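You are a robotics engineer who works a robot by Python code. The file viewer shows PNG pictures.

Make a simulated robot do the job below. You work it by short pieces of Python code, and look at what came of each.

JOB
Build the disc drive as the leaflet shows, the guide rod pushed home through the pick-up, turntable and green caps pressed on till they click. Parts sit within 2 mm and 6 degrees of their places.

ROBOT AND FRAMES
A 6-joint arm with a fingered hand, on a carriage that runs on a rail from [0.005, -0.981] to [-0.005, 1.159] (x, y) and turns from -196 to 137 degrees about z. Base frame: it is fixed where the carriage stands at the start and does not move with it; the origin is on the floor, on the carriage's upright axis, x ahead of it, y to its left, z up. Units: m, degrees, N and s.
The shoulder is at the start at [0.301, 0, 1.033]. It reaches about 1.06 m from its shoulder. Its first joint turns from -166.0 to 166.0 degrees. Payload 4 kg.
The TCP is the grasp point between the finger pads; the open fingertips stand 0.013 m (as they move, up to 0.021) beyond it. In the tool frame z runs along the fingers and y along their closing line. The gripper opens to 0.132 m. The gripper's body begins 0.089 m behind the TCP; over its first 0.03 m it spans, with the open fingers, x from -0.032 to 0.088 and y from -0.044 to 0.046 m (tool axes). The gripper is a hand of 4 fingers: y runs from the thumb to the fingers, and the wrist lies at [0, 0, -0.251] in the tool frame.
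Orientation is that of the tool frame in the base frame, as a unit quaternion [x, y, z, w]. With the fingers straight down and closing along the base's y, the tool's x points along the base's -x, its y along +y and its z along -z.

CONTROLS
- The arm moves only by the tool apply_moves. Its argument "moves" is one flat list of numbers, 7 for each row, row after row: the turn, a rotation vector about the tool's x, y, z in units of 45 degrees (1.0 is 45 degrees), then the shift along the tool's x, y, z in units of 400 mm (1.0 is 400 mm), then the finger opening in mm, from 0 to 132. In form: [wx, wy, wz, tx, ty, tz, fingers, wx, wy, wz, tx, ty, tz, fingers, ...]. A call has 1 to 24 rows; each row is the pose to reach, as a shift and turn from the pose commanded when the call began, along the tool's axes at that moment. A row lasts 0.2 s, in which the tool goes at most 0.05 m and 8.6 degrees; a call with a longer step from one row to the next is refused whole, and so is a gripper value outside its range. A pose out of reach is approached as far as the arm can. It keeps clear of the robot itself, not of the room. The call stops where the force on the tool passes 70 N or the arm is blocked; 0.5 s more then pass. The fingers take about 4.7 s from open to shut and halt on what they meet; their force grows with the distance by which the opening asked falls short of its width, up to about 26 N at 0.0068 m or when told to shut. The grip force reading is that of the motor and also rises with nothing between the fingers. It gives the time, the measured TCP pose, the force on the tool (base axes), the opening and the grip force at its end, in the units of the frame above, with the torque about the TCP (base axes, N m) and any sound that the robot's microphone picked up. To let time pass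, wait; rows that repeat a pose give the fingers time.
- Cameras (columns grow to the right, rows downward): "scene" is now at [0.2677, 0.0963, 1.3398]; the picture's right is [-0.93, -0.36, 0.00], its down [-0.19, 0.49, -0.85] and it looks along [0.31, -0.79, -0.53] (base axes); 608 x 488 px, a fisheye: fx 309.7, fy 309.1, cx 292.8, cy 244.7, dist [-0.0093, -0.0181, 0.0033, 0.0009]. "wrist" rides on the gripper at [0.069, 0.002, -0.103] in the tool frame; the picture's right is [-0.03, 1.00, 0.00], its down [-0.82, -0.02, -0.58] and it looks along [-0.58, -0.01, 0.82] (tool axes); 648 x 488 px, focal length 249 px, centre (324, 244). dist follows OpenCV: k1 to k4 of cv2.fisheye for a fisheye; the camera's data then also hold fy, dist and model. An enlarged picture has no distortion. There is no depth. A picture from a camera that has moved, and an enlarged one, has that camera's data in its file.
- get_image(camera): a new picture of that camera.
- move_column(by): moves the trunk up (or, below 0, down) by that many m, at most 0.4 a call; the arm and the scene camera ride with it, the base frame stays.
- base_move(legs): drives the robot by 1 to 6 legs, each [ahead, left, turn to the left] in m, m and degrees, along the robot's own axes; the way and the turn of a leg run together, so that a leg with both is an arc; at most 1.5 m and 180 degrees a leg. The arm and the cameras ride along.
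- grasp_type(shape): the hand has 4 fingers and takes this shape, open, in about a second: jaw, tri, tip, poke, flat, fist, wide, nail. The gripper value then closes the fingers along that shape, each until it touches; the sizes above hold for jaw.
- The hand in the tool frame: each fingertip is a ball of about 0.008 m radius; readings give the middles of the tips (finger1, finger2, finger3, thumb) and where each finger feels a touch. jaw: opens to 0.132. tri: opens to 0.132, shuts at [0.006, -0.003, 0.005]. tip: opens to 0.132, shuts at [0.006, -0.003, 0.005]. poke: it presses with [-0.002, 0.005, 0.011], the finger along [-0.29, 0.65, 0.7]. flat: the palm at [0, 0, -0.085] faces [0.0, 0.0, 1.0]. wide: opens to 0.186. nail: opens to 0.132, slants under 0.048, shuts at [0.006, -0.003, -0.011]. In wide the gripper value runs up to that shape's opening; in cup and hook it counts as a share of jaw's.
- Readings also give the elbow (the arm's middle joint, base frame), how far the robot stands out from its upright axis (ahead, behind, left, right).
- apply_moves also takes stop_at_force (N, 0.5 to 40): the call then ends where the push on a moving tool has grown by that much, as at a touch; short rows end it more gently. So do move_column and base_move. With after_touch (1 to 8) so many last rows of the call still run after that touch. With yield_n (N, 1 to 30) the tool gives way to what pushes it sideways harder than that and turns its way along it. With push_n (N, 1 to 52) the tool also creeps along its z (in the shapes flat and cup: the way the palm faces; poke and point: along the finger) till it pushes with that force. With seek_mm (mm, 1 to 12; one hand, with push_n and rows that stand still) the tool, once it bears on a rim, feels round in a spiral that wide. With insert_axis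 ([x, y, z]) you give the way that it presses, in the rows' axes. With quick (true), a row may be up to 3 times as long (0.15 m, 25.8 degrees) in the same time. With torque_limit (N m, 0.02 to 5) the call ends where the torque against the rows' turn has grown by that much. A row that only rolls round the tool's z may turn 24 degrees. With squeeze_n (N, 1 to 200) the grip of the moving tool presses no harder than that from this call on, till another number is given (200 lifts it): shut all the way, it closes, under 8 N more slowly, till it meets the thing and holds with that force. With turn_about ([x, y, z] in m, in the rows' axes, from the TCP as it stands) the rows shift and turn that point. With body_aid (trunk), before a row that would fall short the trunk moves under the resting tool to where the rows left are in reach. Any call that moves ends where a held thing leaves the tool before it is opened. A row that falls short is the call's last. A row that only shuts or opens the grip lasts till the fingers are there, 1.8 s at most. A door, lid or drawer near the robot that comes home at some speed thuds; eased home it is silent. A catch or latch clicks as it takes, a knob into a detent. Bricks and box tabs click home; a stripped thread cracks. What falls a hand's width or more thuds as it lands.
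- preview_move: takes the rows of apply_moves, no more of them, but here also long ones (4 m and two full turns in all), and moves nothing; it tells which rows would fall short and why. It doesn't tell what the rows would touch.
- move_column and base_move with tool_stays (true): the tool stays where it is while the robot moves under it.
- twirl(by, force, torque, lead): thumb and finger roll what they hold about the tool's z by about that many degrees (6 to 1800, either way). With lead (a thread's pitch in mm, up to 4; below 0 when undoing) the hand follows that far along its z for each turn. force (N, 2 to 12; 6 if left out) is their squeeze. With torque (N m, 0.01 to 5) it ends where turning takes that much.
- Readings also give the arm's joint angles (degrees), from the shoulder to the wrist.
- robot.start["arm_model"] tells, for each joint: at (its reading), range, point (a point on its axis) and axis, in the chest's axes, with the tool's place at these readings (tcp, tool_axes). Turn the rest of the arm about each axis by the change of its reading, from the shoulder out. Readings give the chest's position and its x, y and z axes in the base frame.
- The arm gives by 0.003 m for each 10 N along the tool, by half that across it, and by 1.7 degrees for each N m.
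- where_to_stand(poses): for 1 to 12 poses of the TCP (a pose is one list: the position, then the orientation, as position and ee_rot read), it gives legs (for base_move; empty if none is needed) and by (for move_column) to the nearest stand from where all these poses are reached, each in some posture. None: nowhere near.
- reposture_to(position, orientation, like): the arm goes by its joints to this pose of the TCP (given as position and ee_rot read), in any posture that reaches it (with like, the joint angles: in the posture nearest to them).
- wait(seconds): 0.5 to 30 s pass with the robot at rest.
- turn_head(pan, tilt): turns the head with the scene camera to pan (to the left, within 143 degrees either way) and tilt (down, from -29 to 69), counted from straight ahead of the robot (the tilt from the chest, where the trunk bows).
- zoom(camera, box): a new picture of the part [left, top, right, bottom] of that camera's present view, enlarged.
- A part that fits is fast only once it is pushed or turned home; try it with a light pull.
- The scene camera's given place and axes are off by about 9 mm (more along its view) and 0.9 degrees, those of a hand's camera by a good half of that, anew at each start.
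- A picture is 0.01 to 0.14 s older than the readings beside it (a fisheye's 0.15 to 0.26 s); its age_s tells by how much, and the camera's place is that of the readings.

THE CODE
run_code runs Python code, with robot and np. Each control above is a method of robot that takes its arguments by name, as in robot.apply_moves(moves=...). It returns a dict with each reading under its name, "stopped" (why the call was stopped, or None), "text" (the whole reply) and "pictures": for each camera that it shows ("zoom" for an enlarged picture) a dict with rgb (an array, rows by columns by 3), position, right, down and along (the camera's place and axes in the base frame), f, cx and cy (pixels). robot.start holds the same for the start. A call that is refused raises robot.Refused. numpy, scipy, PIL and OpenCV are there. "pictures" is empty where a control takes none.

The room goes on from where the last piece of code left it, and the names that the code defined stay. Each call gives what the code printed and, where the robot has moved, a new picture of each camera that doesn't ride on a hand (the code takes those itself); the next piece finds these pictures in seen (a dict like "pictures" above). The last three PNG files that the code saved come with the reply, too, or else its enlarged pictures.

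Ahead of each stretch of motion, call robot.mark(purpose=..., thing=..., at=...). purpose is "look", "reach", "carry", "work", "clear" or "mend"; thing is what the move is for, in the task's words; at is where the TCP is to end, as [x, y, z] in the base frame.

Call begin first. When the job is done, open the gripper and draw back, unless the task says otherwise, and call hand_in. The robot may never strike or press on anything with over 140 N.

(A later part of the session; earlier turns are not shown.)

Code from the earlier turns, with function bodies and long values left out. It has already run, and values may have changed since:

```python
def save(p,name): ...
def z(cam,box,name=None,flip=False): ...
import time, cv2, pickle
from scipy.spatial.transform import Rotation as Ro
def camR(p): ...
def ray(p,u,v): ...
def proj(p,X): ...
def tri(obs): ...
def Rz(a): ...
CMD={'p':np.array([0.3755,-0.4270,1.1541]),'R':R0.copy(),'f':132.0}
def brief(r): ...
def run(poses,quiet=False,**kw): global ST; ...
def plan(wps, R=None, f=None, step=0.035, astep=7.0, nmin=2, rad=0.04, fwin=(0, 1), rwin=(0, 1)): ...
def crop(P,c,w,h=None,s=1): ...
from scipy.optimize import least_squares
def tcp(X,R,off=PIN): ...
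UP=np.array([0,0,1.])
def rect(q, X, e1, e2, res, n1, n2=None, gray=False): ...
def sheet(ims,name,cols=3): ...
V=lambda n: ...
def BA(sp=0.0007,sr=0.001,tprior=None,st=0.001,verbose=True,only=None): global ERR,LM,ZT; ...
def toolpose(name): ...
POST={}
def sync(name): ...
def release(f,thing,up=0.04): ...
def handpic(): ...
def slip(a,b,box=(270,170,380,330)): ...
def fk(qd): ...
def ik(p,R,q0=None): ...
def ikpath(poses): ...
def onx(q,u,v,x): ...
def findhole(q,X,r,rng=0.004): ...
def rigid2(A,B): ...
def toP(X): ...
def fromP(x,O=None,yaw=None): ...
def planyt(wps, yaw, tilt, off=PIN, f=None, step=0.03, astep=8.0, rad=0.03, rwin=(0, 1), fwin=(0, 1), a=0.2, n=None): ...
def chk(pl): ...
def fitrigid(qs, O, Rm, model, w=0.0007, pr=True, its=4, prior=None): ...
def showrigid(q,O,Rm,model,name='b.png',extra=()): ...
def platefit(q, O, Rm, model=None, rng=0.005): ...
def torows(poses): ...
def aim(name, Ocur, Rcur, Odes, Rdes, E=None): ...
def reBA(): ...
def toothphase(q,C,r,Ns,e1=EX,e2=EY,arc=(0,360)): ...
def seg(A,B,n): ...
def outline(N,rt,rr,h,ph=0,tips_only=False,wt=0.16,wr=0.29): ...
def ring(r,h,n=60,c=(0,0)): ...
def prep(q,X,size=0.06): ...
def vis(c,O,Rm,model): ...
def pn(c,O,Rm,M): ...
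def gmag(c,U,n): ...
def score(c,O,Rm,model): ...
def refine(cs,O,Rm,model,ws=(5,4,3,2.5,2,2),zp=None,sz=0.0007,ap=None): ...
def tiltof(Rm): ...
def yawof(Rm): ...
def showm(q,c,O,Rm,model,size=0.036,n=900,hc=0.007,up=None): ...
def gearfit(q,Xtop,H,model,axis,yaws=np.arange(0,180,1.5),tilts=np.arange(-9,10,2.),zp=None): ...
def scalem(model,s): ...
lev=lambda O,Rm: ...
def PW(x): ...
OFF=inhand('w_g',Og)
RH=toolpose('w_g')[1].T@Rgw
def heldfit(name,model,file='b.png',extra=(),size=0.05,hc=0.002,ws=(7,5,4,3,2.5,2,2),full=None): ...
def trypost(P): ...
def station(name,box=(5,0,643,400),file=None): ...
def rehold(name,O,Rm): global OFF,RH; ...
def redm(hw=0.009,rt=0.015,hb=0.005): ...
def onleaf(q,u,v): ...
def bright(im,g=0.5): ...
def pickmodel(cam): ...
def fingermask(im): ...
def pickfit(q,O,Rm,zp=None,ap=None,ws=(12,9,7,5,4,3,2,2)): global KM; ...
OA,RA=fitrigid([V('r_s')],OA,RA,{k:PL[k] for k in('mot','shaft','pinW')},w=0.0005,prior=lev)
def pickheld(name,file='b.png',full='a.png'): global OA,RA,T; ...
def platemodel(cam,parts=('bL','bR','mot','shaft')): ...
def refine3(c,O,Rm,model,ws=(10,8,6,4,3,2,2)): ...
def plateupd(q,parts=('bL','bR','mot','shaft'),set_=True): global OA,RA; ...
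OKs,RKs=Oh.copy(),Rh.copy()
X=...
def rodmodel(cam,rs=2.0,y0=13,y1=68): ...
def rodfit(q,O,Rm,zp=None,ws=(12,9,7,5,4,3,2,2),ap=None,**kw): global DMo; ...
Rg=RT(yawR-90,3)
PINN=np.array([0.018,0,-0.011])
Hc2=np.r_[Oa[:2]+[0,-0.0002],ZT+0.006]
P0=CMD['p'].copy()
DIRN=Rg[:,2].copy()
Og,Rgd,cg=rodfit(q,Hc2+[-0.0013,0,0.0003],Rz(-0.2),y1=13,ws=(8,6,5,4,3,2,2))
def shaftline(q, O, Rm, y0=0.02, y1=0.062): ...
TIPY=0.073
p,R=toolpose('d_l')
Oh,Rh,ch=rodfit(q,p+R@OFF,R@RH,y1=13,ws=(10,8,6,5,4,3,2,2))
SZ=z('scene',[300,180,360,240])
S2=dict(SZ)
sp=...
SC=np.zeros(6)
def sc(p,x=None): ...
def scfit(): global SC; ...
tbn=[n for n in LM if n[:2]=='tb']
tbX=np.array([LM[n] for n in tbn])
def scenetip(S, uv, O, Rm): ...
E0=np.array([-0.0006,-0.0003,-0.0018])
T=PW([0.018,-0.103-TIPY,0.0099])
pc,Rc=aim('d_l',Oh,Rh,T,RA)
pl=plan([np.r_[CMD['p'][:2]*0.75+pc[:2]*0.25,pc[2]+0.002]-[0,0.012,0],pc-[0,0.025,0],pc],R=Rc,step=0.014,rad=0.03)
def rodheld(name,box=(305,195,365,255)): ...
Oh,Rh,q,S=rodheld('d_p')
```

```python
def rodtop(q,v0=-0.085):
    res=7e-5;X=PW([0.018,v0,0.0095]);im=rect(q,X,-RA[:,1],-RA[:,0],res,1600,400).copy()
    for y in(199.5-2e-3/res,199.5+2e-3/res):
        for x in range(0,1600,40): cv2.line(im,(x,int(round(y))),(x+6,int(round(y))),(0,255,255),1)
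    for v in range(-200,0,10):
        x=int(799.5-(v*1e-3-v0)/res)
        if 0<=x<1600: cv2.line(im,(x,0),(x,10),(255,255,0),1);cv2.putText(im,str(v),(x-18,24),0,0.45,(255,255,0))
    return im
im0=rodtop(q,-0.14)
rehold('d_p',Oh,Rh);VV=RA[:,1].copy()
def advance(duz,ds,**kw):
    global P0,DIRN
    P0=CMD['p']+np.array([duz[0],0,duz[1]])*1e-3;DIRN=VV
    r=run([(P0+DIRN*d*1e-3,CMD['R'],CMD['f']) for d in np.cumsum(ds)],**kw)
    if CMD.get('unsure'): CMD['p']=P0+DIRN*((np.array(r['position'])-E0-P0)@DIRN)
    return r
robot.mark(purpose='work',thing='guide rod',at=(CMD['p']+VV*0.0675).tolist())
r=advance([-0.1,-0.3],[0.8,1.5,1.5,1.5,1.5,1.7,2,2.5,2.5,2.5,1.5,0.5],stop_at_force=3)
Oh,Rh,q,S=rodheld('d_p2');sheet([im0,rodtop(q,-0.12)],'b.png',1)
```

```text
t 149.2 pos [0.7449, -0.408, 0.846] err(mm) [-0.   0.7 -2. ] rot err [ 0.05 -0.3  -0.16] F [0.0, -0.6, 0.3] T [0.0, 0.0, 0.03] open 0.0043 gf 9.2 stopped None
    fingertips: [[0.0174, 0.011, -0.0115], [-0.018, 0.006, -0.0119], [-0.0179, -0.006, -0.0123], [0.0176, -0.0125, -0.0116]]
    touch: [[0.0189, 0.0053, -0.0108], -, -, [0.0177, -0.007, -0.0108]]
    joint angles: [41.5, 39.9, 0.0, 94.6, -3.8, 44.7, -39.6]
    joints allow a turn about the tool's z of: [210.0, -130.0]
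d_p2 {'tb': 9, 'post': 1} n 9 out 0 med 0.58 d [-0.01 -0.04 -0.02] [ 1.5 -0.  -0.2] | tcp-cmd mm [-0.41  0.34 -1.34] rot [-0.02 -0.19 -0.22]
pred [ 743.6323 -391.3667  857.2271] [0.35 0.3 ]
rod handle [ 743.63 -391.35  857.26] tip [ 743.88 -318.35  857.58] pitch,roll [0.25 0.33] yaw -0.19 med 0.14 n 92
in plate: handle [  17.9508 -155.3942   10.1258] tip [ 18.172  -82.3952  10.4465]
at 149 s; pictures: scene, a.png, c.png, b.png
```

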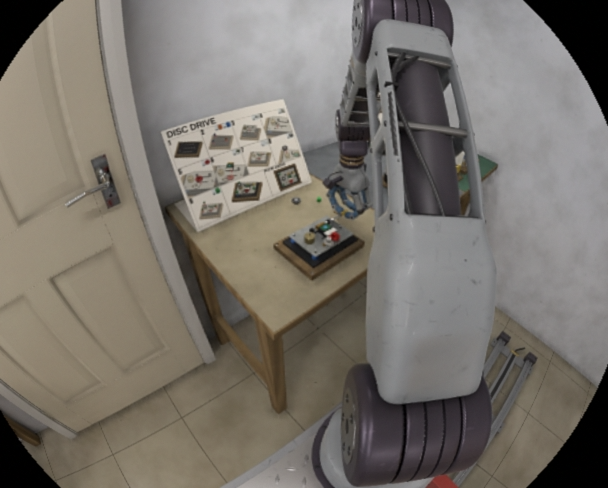

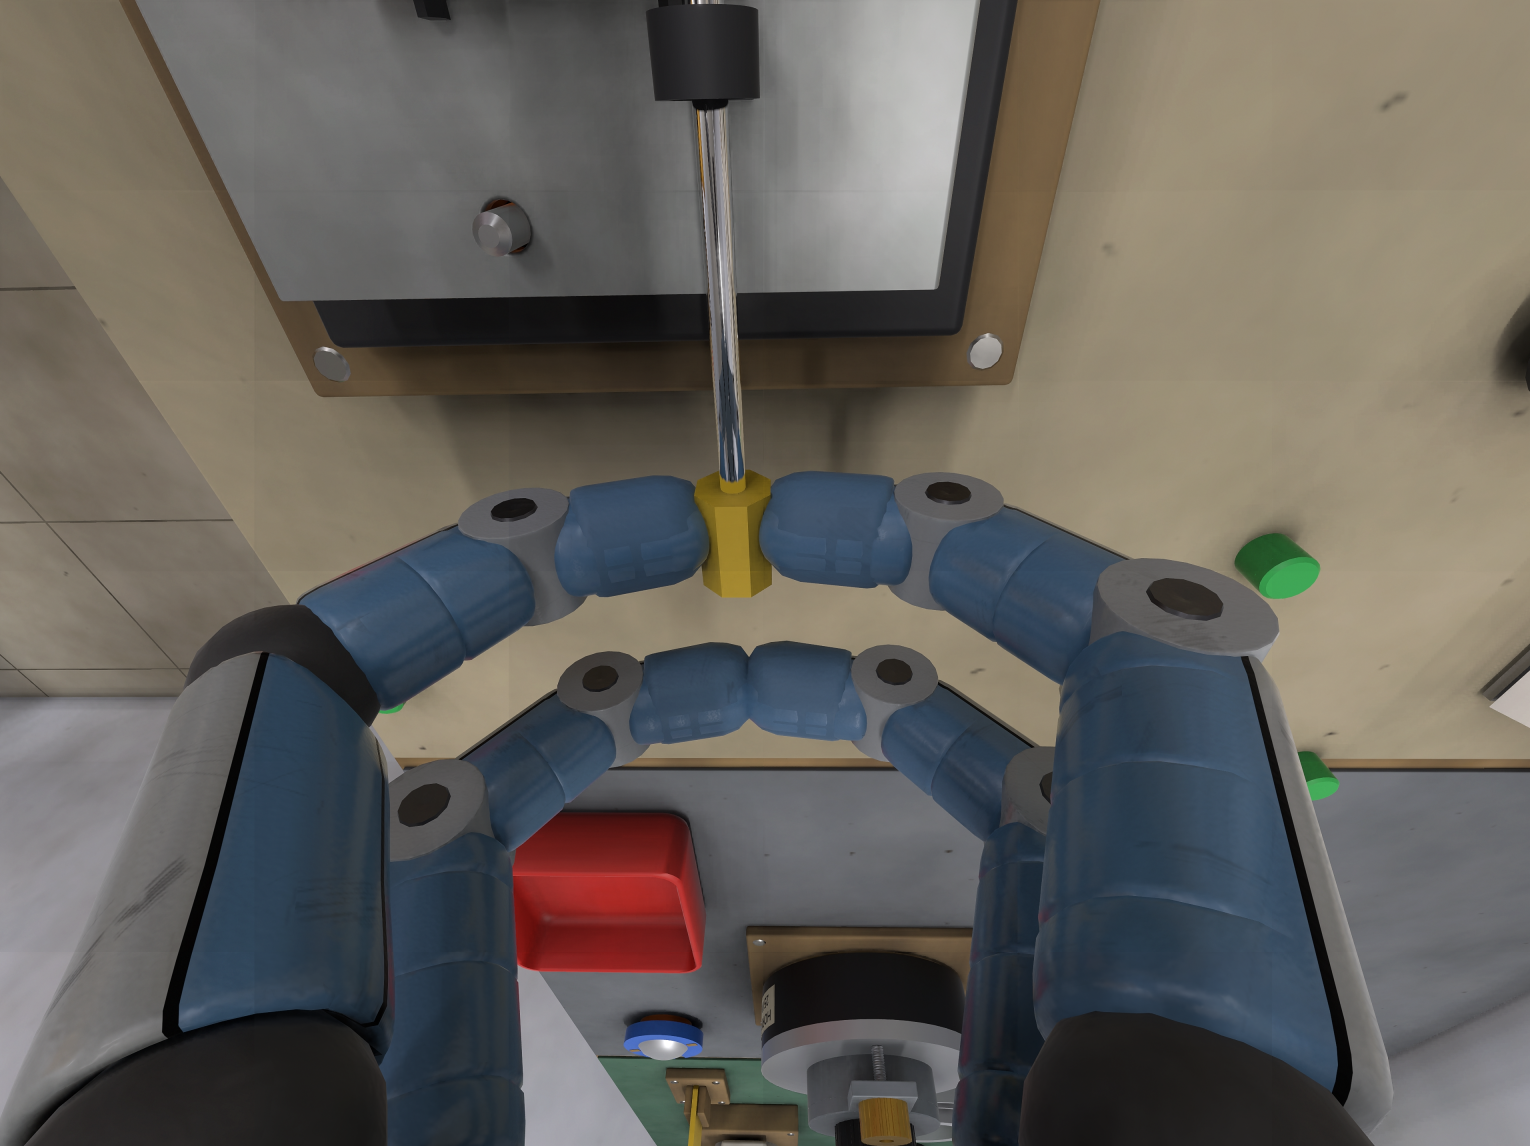

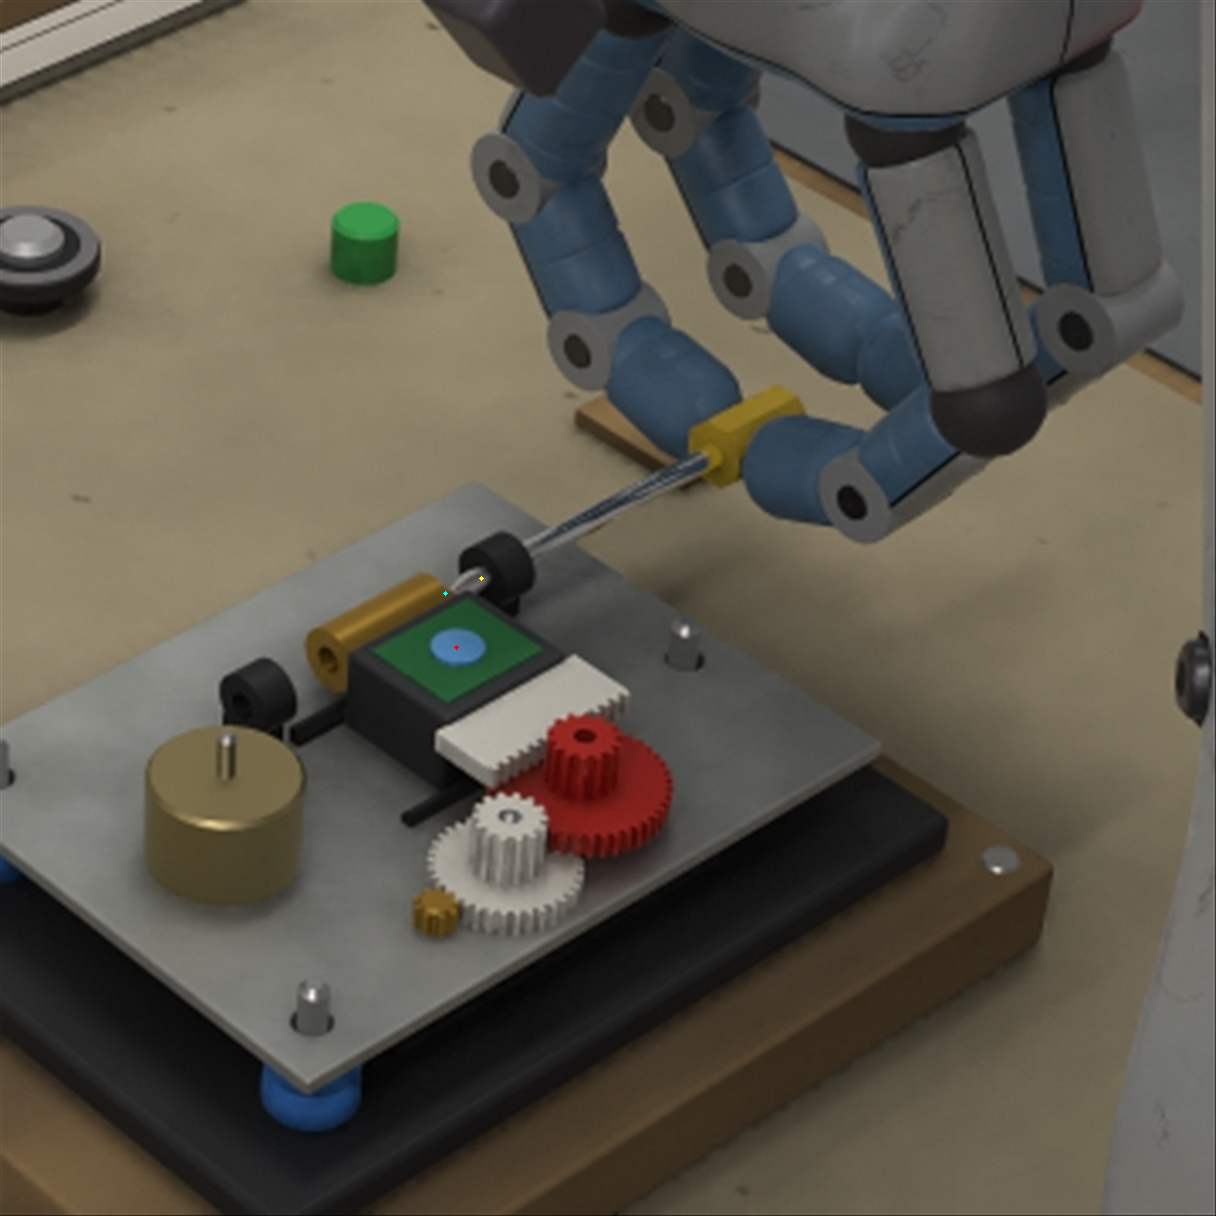

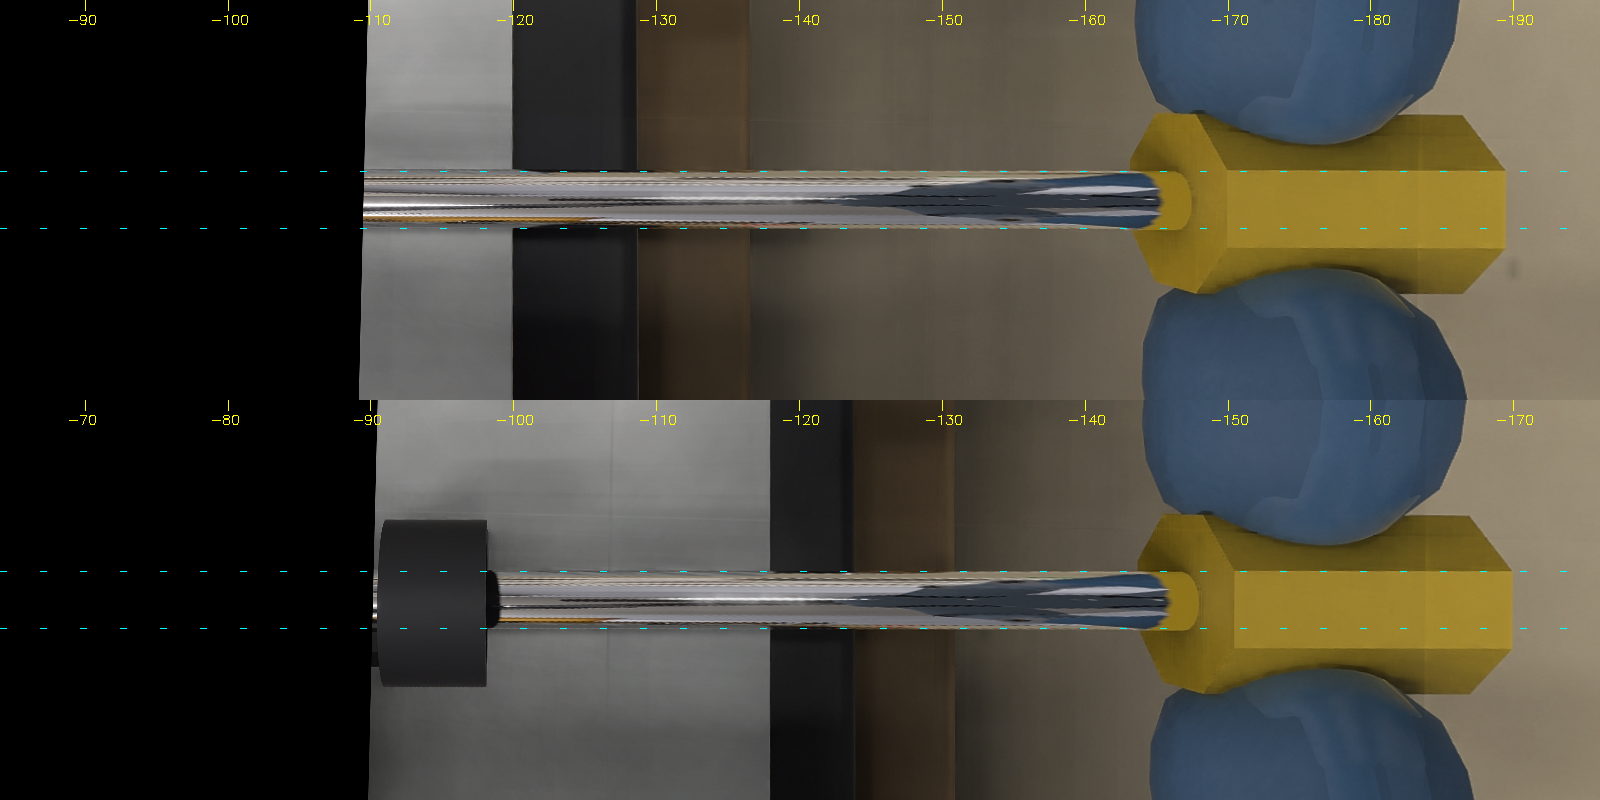

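```python
import inspect
robot.mark(purpose='work',thing='guide rod',at=(CMD['p']+VV*0.048).tolist())
r=advance([0,-0.2],[2,2,2,3,3,4],stop_at_force=3)
O,Rm,q,S=rodheld('d_4')
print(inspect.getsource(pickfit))
res=pickfit(q,OKs,RKs);print(res)
```

```text
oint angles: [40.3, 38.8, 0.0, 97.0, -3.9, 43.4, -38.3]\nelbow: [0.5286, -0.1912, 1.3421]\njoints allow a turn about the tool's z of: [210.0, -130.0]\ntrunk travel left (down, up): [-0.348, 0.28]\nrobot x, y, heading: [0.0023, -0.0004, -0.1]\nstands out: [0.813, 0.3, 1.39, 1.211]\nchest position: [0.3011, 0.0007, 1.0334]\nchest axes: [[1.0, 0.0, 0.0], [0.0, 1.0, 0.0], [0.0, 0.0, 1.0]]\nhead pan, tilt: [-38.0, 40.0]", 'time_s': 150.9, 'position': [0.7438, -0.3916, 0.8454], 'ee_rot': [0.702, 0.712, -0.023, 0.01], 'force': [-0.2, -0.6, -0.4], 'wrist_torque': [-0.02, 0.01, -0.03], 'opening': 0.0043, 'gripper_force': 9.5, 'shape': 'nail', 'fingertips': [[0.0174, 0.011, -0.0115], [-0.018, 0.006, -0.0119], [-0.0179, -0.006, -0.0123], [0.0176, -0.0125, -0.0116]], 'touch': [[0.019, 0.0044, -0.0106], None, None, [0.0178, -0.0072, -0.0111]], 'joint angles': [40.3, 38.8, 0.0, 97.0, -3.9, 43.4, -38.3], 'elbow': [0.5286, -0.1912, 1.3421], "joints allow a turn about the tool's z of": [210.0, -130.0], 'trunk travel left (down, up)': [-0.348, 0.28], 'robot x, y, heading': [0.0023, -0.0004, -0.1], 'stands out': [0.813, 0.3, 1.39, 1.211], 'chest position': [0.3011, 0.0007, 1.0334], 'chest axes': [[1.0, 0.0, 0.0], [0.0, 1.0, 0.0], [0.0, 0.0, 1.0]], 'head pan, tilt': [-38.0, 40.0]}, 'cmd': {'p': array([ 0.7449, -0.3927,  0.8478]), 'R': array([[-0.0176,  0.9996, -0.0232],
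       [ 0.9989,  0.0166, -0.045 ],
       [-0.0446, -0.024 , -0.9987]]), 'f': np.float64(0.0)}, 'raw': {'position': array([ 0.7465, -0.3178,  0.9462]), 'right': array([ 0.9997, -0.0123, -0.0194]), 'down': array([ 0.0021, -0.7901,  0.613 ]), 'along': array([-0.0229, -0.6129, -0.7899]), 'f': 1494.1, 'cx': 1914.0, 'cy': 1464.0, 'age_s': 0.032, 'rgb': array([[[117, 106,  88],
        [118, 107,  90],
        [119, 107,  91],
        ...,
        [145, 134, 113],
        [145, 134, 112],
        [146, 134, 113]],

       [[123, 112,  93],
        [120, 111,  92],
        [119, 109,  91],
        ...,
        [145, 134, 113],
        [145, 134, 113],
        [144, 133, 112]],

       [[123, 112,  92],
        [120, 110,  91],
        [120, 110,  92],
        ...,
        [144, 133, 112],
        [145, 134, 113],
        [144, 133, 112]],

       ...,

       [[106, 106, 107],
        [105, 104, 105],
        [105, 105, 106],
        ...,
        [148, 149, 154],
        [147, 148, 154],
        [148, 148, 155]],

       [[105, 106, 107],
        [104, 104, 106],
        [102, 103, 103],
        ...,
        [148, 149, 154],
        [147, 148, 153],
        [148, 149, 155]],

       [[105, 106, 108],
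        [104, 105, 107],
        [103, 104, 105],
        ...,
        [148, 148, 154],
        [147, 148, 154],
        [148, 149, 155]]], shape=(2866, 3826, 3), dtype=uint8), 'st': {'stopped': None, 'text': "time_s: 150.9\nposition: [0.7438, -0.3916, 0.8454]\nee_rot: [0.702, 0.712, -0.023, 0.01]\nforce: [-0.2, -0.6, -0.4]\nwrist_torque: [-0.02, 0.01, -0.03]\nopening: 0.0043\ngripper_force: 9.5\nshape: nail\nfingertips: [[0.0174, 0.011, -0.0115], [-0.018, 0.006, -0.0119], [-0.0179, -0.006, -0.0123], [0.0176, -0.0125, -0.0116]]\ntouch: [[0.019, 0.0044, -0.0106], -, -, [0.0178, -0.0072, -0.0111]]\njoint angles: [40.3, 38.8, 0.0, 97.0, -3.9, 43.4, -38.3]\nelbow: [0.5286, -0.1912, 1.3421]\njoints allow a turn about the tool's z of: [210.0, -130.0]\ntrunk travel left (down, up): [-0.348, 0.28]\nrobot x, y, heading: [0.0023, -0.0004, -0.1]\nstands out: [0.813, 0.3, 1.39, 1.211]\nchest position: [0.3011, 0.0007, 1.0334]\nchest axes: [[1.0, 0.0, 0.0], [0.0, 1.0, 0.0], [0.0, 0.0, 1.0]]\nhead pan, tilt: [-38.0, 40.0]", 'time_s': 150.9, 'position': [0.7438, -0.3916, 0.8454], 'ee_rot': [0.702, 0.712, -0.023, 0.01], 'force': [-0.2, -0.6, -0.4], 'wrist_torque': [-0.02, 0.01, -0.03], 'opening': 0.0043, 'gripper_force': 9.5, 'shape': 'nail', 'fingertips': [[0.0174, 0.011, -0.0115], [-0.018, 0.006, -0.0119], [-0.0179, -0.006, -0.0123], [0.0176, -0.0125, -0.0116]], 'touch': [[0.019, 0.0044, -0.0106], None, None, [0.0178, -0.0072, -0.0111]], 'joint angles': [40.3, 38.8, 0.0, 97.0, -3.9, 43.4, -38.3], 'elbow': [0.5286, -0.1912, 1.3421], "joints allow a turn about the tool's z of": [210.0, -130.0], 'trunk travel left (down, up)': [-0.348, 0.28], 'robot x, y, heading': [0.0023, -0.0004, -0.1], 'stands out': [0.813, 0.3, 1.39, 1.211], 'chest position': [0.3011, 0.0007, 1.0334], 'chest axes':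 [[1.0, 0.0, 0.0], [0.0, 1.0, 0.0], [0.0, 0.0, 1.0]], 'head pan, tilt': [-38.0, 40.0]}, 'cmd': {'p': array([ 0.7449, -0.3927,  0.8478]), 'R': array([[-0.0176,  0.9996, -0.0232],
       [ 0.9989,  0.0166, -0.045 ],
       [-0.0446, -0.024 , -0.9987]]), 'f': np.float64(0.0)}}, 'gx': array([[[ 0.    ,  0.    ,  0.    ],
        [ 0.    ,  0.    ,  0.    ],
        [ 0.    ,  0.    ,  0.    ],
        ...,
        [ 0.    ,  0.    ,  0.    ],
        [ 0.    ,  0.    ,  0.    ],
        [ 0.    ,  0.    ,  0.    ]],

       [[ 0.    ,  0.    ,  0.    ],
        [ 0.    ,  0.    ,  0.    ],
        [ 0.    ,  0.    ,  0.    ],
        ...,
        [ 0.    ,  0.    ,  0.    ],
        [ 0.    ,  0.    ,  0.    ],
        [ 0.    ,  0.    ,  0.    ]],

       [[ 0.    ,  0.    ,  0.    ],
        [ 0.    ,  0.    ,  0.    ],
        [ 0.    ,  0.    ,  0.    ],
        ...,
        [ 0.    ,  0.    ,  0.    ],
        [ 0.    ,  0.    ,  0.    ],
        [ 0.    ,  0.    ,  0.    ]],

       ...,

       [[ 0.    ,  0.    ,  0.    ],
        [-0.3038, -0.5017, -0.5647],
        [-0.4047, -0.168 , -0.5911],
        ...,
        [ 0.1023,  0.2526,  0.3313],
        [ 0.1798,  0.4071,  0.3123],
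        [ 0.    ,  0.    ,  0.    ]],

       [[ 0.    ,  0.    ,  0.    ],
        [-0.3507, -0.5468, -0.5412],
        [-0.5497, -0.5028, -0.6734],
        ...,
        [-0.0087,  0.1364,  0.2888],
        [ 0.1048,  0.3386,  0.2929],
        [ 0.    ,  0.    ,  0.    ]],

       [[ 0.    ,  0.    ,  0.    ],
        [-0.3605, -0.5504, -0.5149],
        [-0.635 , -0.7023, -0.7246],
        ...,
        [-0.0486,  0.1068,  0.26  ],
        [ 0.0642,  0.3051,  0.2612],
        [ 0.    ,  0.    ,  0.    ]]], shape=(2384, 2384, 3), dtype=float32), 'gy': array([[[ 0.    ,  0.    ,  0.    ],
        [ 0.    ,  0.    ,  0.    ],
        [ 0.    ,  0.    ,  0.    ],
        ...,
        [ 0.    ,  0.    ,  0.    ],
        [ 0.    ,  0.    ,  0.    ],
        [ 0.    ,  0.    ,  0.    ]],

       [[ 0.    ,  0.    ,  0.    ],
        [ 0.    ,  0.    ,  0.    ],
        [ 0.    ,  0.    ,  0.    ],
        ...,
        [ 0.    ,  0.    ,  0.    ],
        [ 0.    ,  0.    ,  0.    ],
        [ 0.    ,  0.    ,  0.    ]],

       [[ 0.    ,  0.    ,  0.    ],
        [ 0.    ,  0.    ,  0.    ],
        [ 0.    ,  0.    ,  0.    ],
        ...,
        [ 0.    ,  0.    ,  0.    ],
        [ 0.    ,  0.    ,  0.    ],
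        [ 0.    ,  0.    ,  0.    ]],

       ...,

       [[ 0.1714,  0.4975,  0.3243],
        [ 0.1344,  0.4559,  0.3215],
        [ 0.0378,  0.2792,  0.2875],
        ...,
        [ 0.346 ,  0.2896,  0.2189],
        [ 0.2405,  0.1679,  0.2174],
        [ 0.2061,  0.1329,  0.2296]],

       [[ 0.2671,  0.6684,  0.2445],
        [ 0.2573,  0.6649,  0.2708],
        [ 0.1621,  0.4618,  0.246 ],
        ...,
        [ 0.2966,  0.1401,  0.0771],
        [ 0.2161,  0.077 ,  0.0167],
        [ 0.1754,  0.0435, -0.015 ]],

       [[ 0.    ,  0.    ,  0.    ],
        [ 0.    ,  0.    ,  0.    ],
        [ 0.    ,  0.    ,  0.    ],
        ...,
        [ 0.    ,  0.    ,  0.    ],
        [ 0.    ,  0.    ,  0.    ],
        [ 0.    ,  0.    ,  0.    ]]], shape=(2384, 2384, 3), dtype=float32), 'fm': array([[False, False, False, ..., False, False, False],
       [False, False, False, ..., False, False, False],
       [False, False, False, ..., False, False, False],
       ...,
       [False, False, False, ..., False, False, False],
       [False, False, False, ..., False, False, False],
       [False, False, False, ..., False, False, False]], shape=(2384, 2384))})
at 151 s; pictures: scene, a.png, c.png
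```

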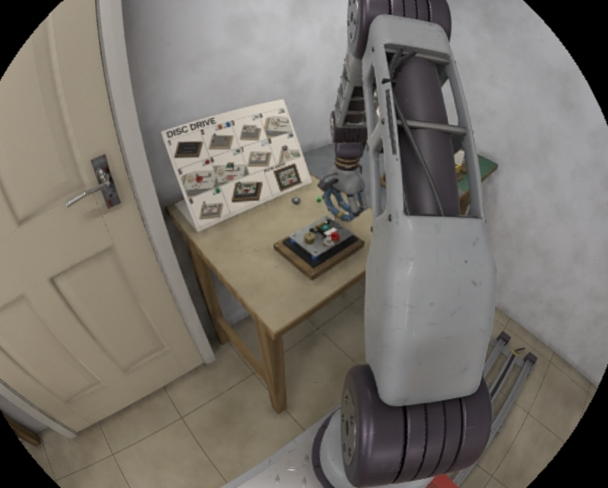

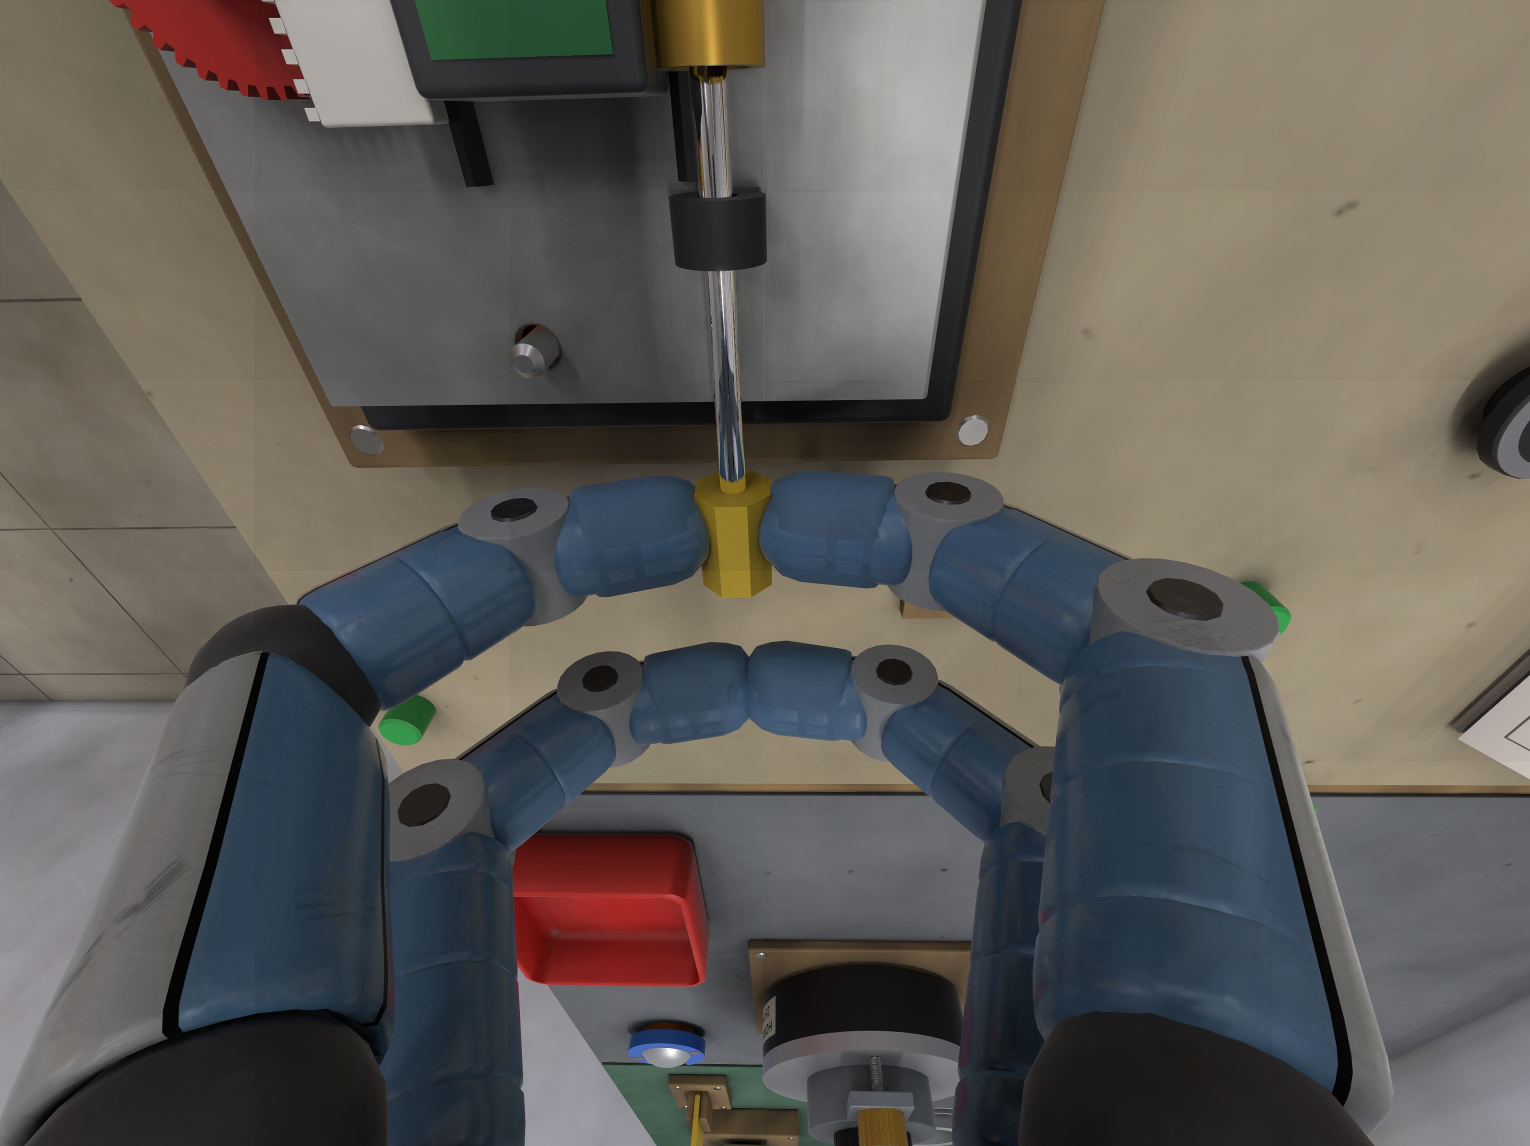

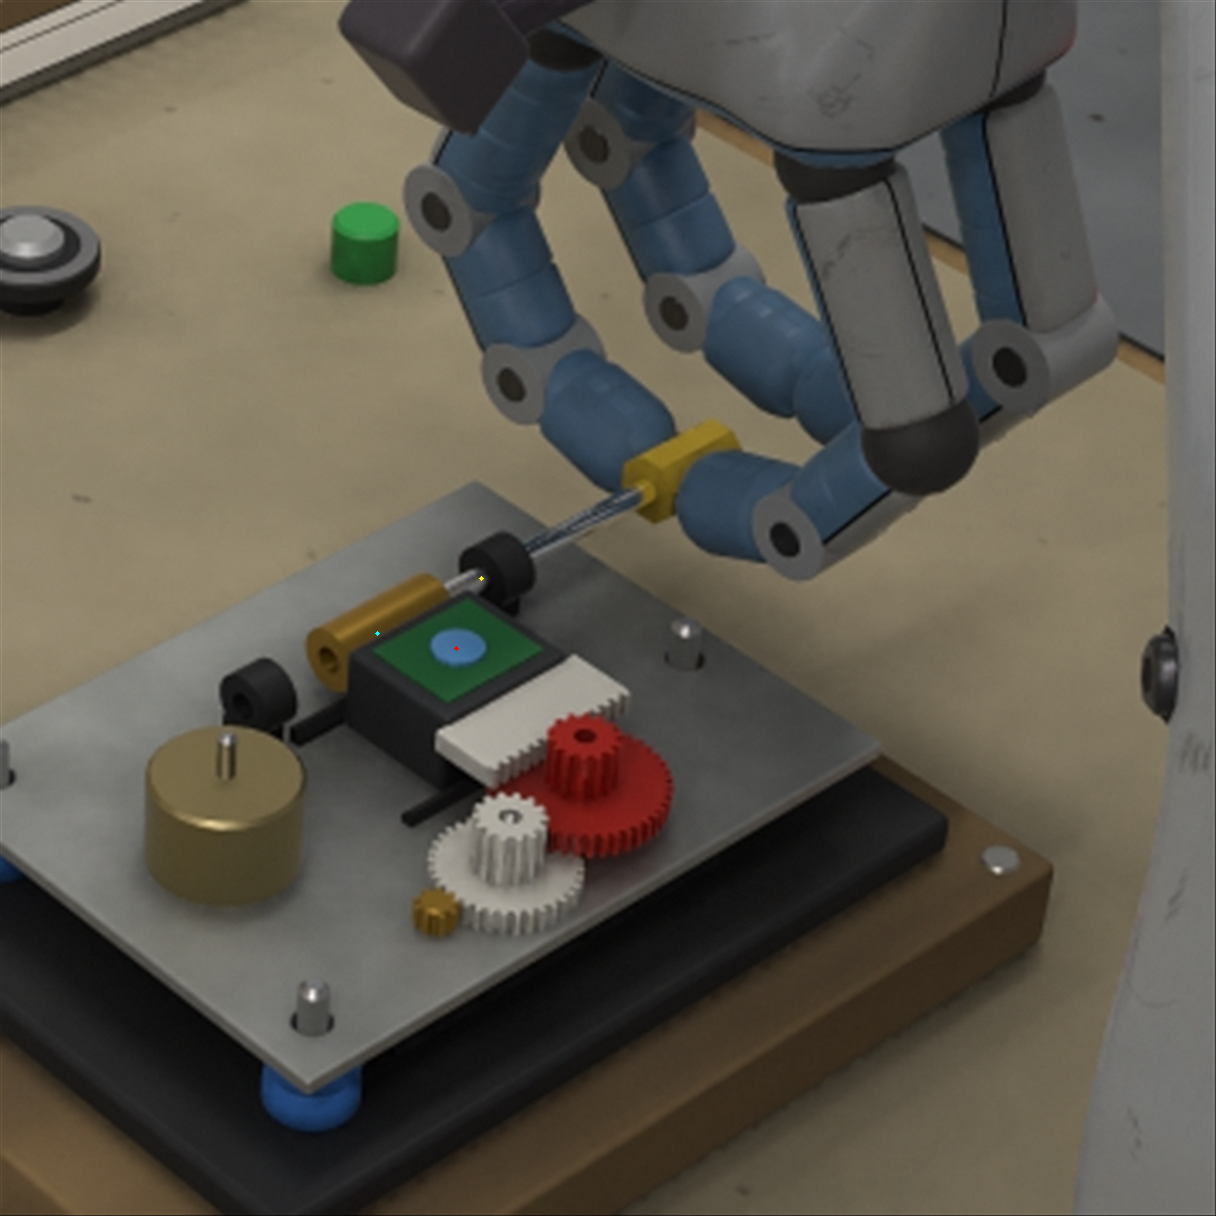

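```python
print('handle',RA.T@(O-OA)*1e3,'tip',RA.T@(O+Rm[:,1]*TIPY-OA)*1e3)
print('pick',RA.T@(res[0]-OA)*1e3)
p,R=toolpose('d_4');print((p-CMD['p'])*1e3, 'pred handle',RA.T@(p+R@OFF-OA)*1e3)
brief(r)
```

```text
handle [  17.5017 -139.3746    9.4637] tip [ 17.8032 -66.3766   9.9158]
pick [ -0.0769 -67.2144   0.0221]
[-0.868   0.3467 -1.8166] pred handle [  17.4912 -139.4101    9.4201]
t 150.9 pos [0.7438, -0.3916, 0.8454] err(mm) [-1.1  1.1 -2.4] rot err [-0.11 -0.3  -0.16] F [-0.2, -0.6, -0.4] T [-0.02, 0.01, -0.03] open 0.0043 gf 9.5 stopped None
    fingertips: [[0.0174, 0.011, -0.0115], [-0.018, 0.006, -0.0119], [-0.0179, -0.006, -0.0123], [0.0176, -0.0125, -0.0116]]
    touch: [[0.019, 0.0044, -0.0106], -, -, [0.0178, -0.0072, -0.0111]]
    joint angles: [40.3, 38.8, 0.0, 97.0, -3.9, 43.4, -38.3]
    joints allow a turn about the tool's z of: [210.0, -130.0]
at 151 s; pictures: none, as the robot has not moved
```

```python
OKs,RKs=res[0],res[1]
r=advance([0.35,0.15],[3,4,4,4,4,2],stop_at_force=3)
O,Rm,q,S=rodheld('d_5')
res=pickfit(q,OKs,RKs);print('pick',RA.T@(res[0]-OA)*1e3)
```

```text
t 152.5 pos [0.7456, -0.3712, 0.8463] err(mm) [ 0.3  0.5 -1.7] rot err [-0.11 -0.14 -0.16] F [-0.5, 0.6, -0.4] T [0.01, 0.0, -0.02] open 0.0043 gf 8.8 stopped None
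    fingertips: [[0.0174, 0.011, -0.0115], [-0.018, 0.006, -0.0119], [-0.0179, -0.006, -0.0123], [0.0176, -0.0125, -0.0116]]
    touch: [[0.0174, 0.0047, -0.0107], -, -, [0.018, -0.0067, -0.0113]]
    joint angles: [38.7, 37.5, 0.0, 99.5, -4.0, 42.3, -36.5]
    joints allow a turn about the tool's z of: [210.0, -130.0]
d_5 {'tb': 8, 'post': 0} n 8 out 0 med 0.35 d [-0.03  0.07  0.03] [ 0.6 -0.2 -0.1] | tcp-cmd mm [-0.34 -0.09 -1.37] rot [-0.05 -0.19 -0.18]
pred [ 744.0529 -354.7929  857.1457] [0.33 0.31]
rod handle [ 744.05 -354.86  857.08] tip [ 743.89 -281.86  857.11] pitch,roll [0.02 0.08] yaw 0.12 med 0.24 n 97
in plate: handle [  18.3568 -118.9089    9.9524] tip [ 18.1752 -45.9092   9.9761]
pick-up [ 725.79 -303.4   847.32] [ 0.04 -0.33] 0.12 med 0.50 n 204
pick [  0.075  -67.4517   0.1891]
at 152 s; pictures: scene, a.png, c.png
```

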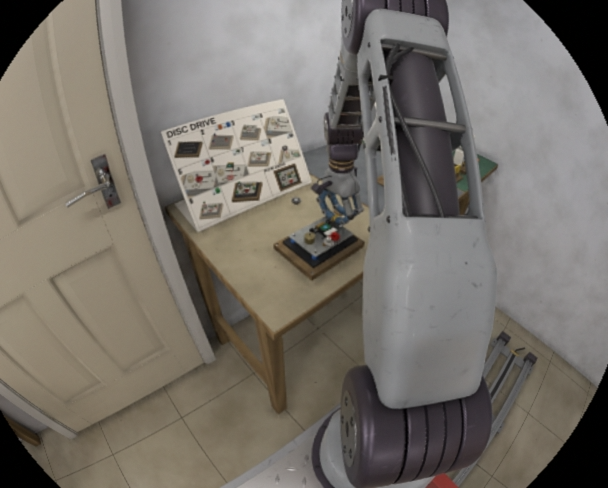

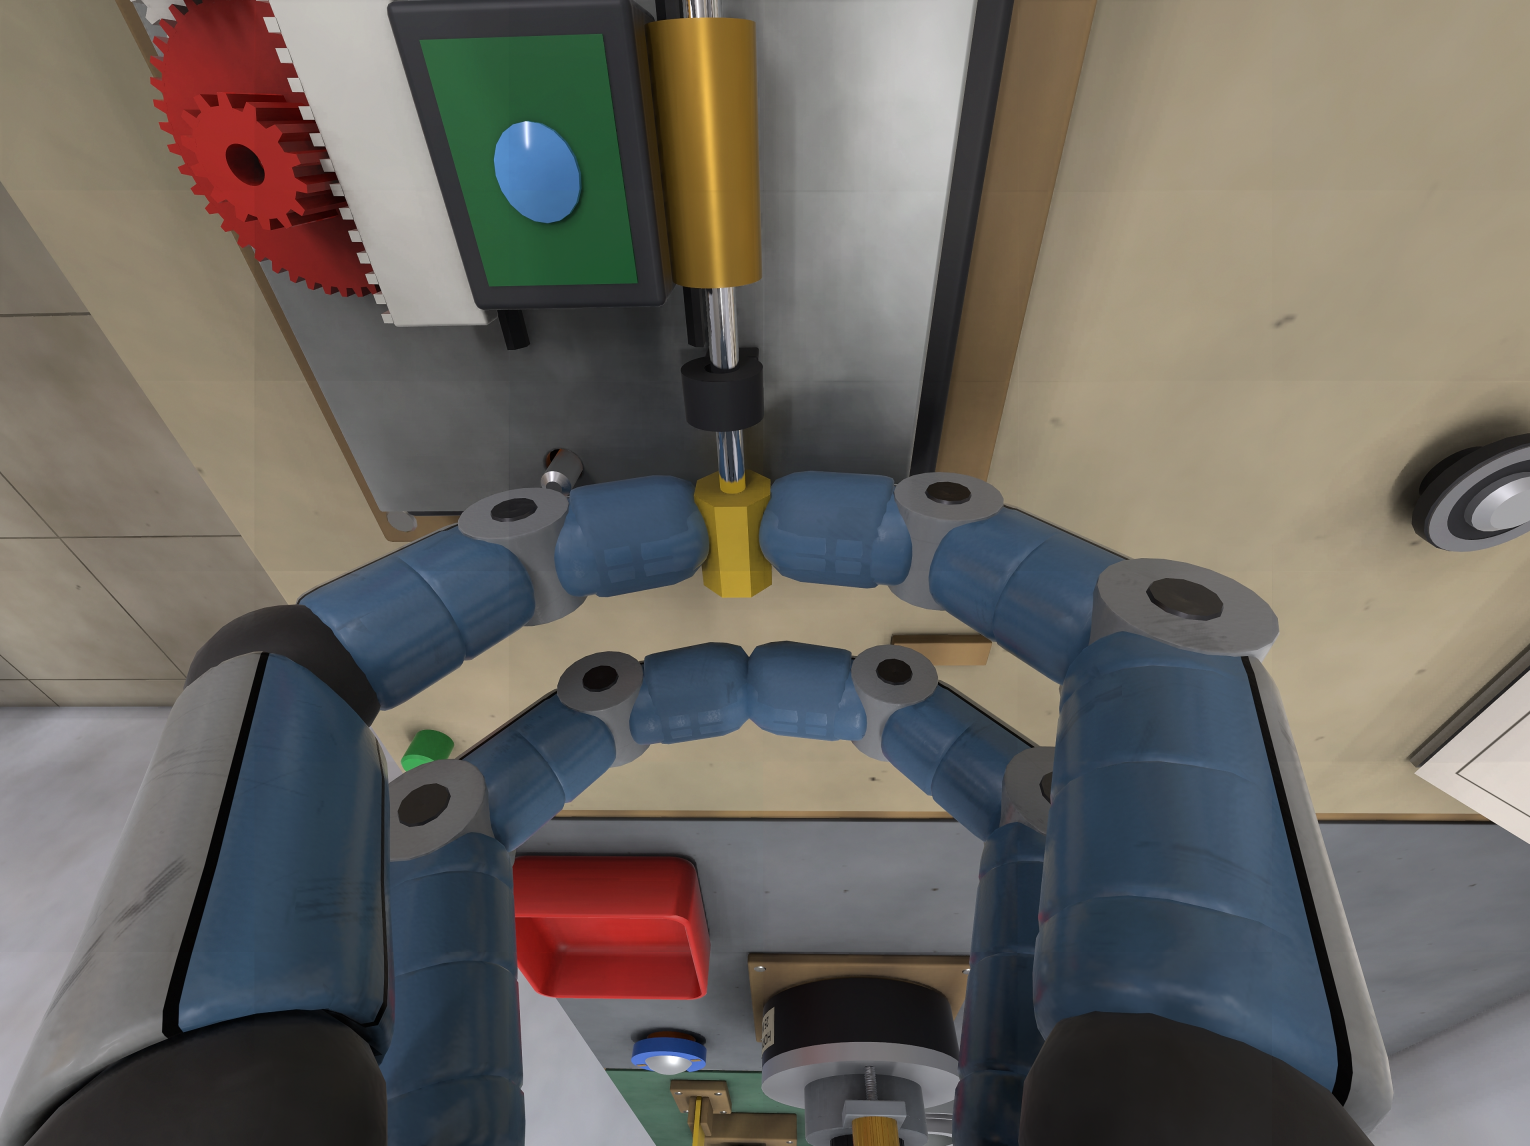

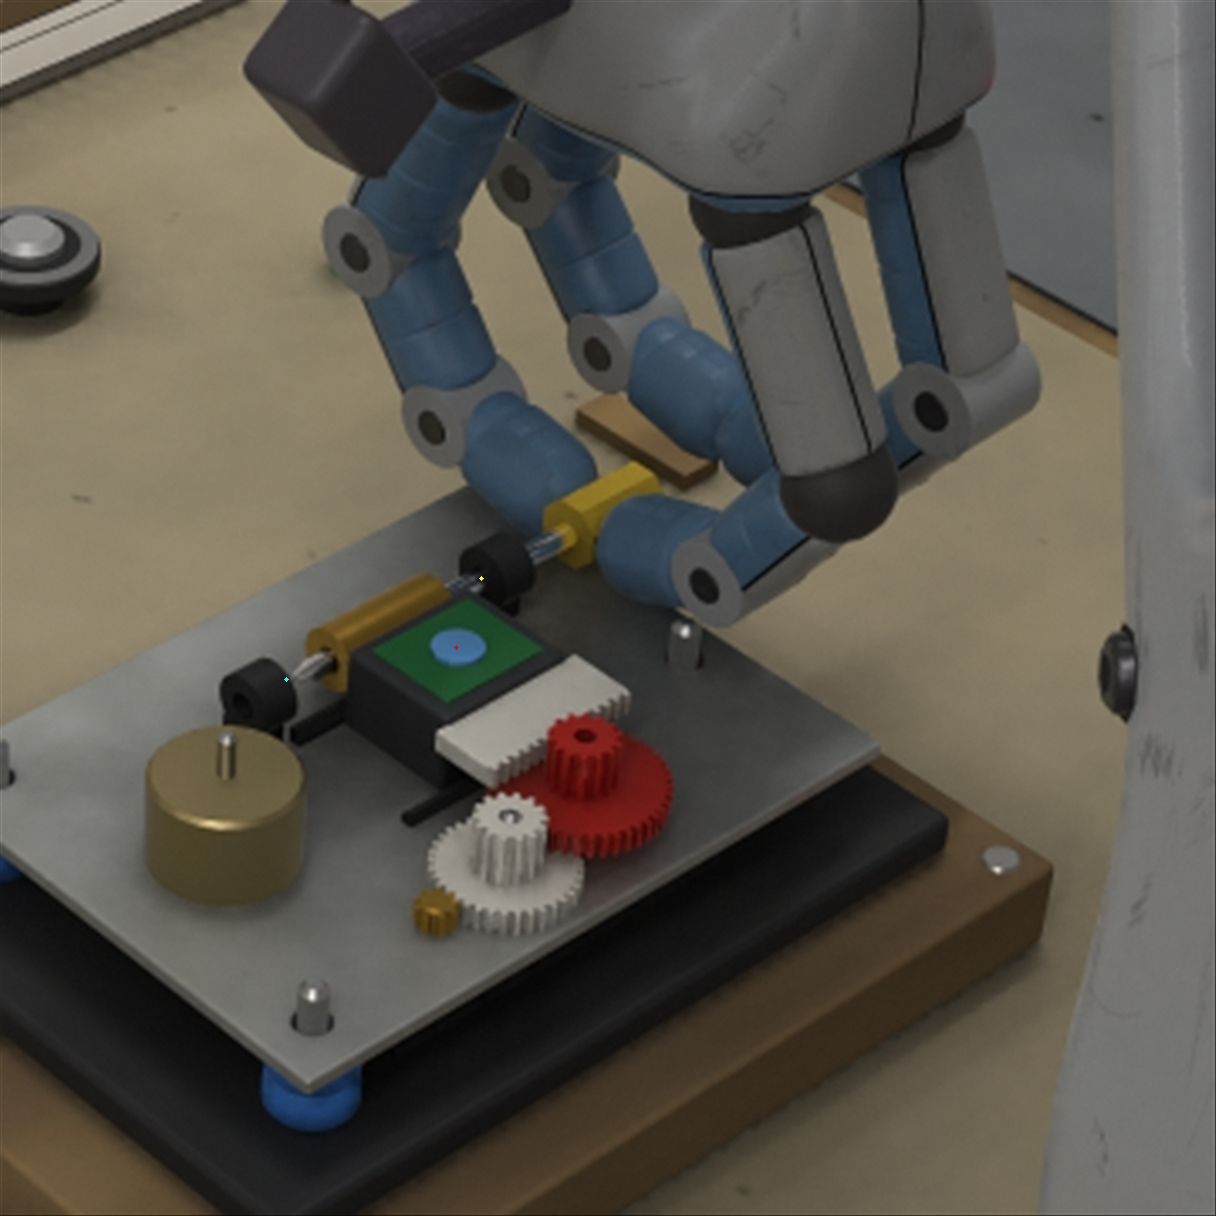

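```python
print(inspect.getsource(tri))
s=sc(S)
X=tri([(q,(513/0.4,510/0.4)),(s,(704,586))]);print(X)
X=X[0] if isinstance(X,tuple) else X
print(RA.T@(X-OA)*1e3)
```

```text
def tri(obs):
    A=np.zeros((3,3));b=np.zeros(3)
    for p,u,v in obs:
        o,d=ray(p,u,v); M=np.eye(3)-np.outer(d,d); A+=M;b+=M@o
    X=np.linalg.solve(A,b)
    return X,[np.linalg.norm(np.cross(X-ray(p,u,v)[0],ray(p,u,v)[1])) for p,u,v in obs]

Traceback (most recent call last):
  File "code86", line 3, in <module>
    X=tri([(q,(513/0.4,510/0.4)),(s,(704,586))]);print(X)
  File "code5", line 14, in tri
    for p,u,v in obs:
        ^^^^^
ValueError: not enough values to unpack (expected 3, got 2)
at 152 s; pictures: none, as the robot has not moved
```

```python
X,e=tri([(q,513/0.4,510/0.4),(s,704,586)]);print(RA.T@(X-OA)*1e3,e)
X2,e=tri([(q,948/0.4,492/0.4),(s,432,428)]);print(RA.T@(X2-OA)*1e3,e)
```

```text
[ -14.8136 -109.7916   17.5935] [np.float64(0.0004953635589553098), np.float64(0.0004953635589551112)]
[  51.1402 -109.4215   14.3501] [np.float64(0.0008345585906568725), np.float64(0.0008345585906566459)]
at 152 s; pictures: none, as the robot has not moved
```

```python
p,R=toolpose('d_5')
o,d=ray(q,513/0.4,510/0.4)
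for xt in (0.026,0.0275,0.029):
    t=(xt-(o-p)@R[:,0])/(d@R[:,0]);X=o+t*d;print(xt,RA.T@(X-OA)*1e3,R.T@(X-p)*1e3)
o,d=ray(q,948/0.4,492/0.4)
for xt in (0.026,0.0275,0.029):
    t=(xt-(o-p)@R[:,0])/(d@R[:,0]);X=o+t*d;print(xt,RA.T@(X-OA)*1e3,R.T@(X-p)*1e3)
save(crop(q,(530/0.4,510/0.4),500,500,2),'a.png')
S2=z('scene',[328,217,350,235]);save(S2,'c.png')
print(POST)
```

```text
0.026 [ -14.7476 -109.4729   17.1971] [ 26.     -34.0226 -18.2077]
0.0275 [ -13.3015 -107.8252   19.9413] [ 27.5    -32.6112 -21.0527]
0.029 [ -11.8554 -106.1776   22.6854] [ 29.     -31.1997 -23.8977]
0.026 [  51.5215 -108.6323   14.3403] [ 26.      32.2967 -16.7212]
0.0275 [  50.6306 -107.0143   17.1852] [ 27.5     31.3693 -19.6186]
0.029 [  49.7397 -105.3963   20.0301] [ 29.     30.442 -22.516]
{'postR': array([ 0.714 , -0.347 ,  0.8536]), 'postNL': array([ 0.6866, -0.236 ,  0.8536]), 'postFL': array([ 0.7647, -0.2357,  0.8535])}
at 152 s; pictures: a.png, c.png
```

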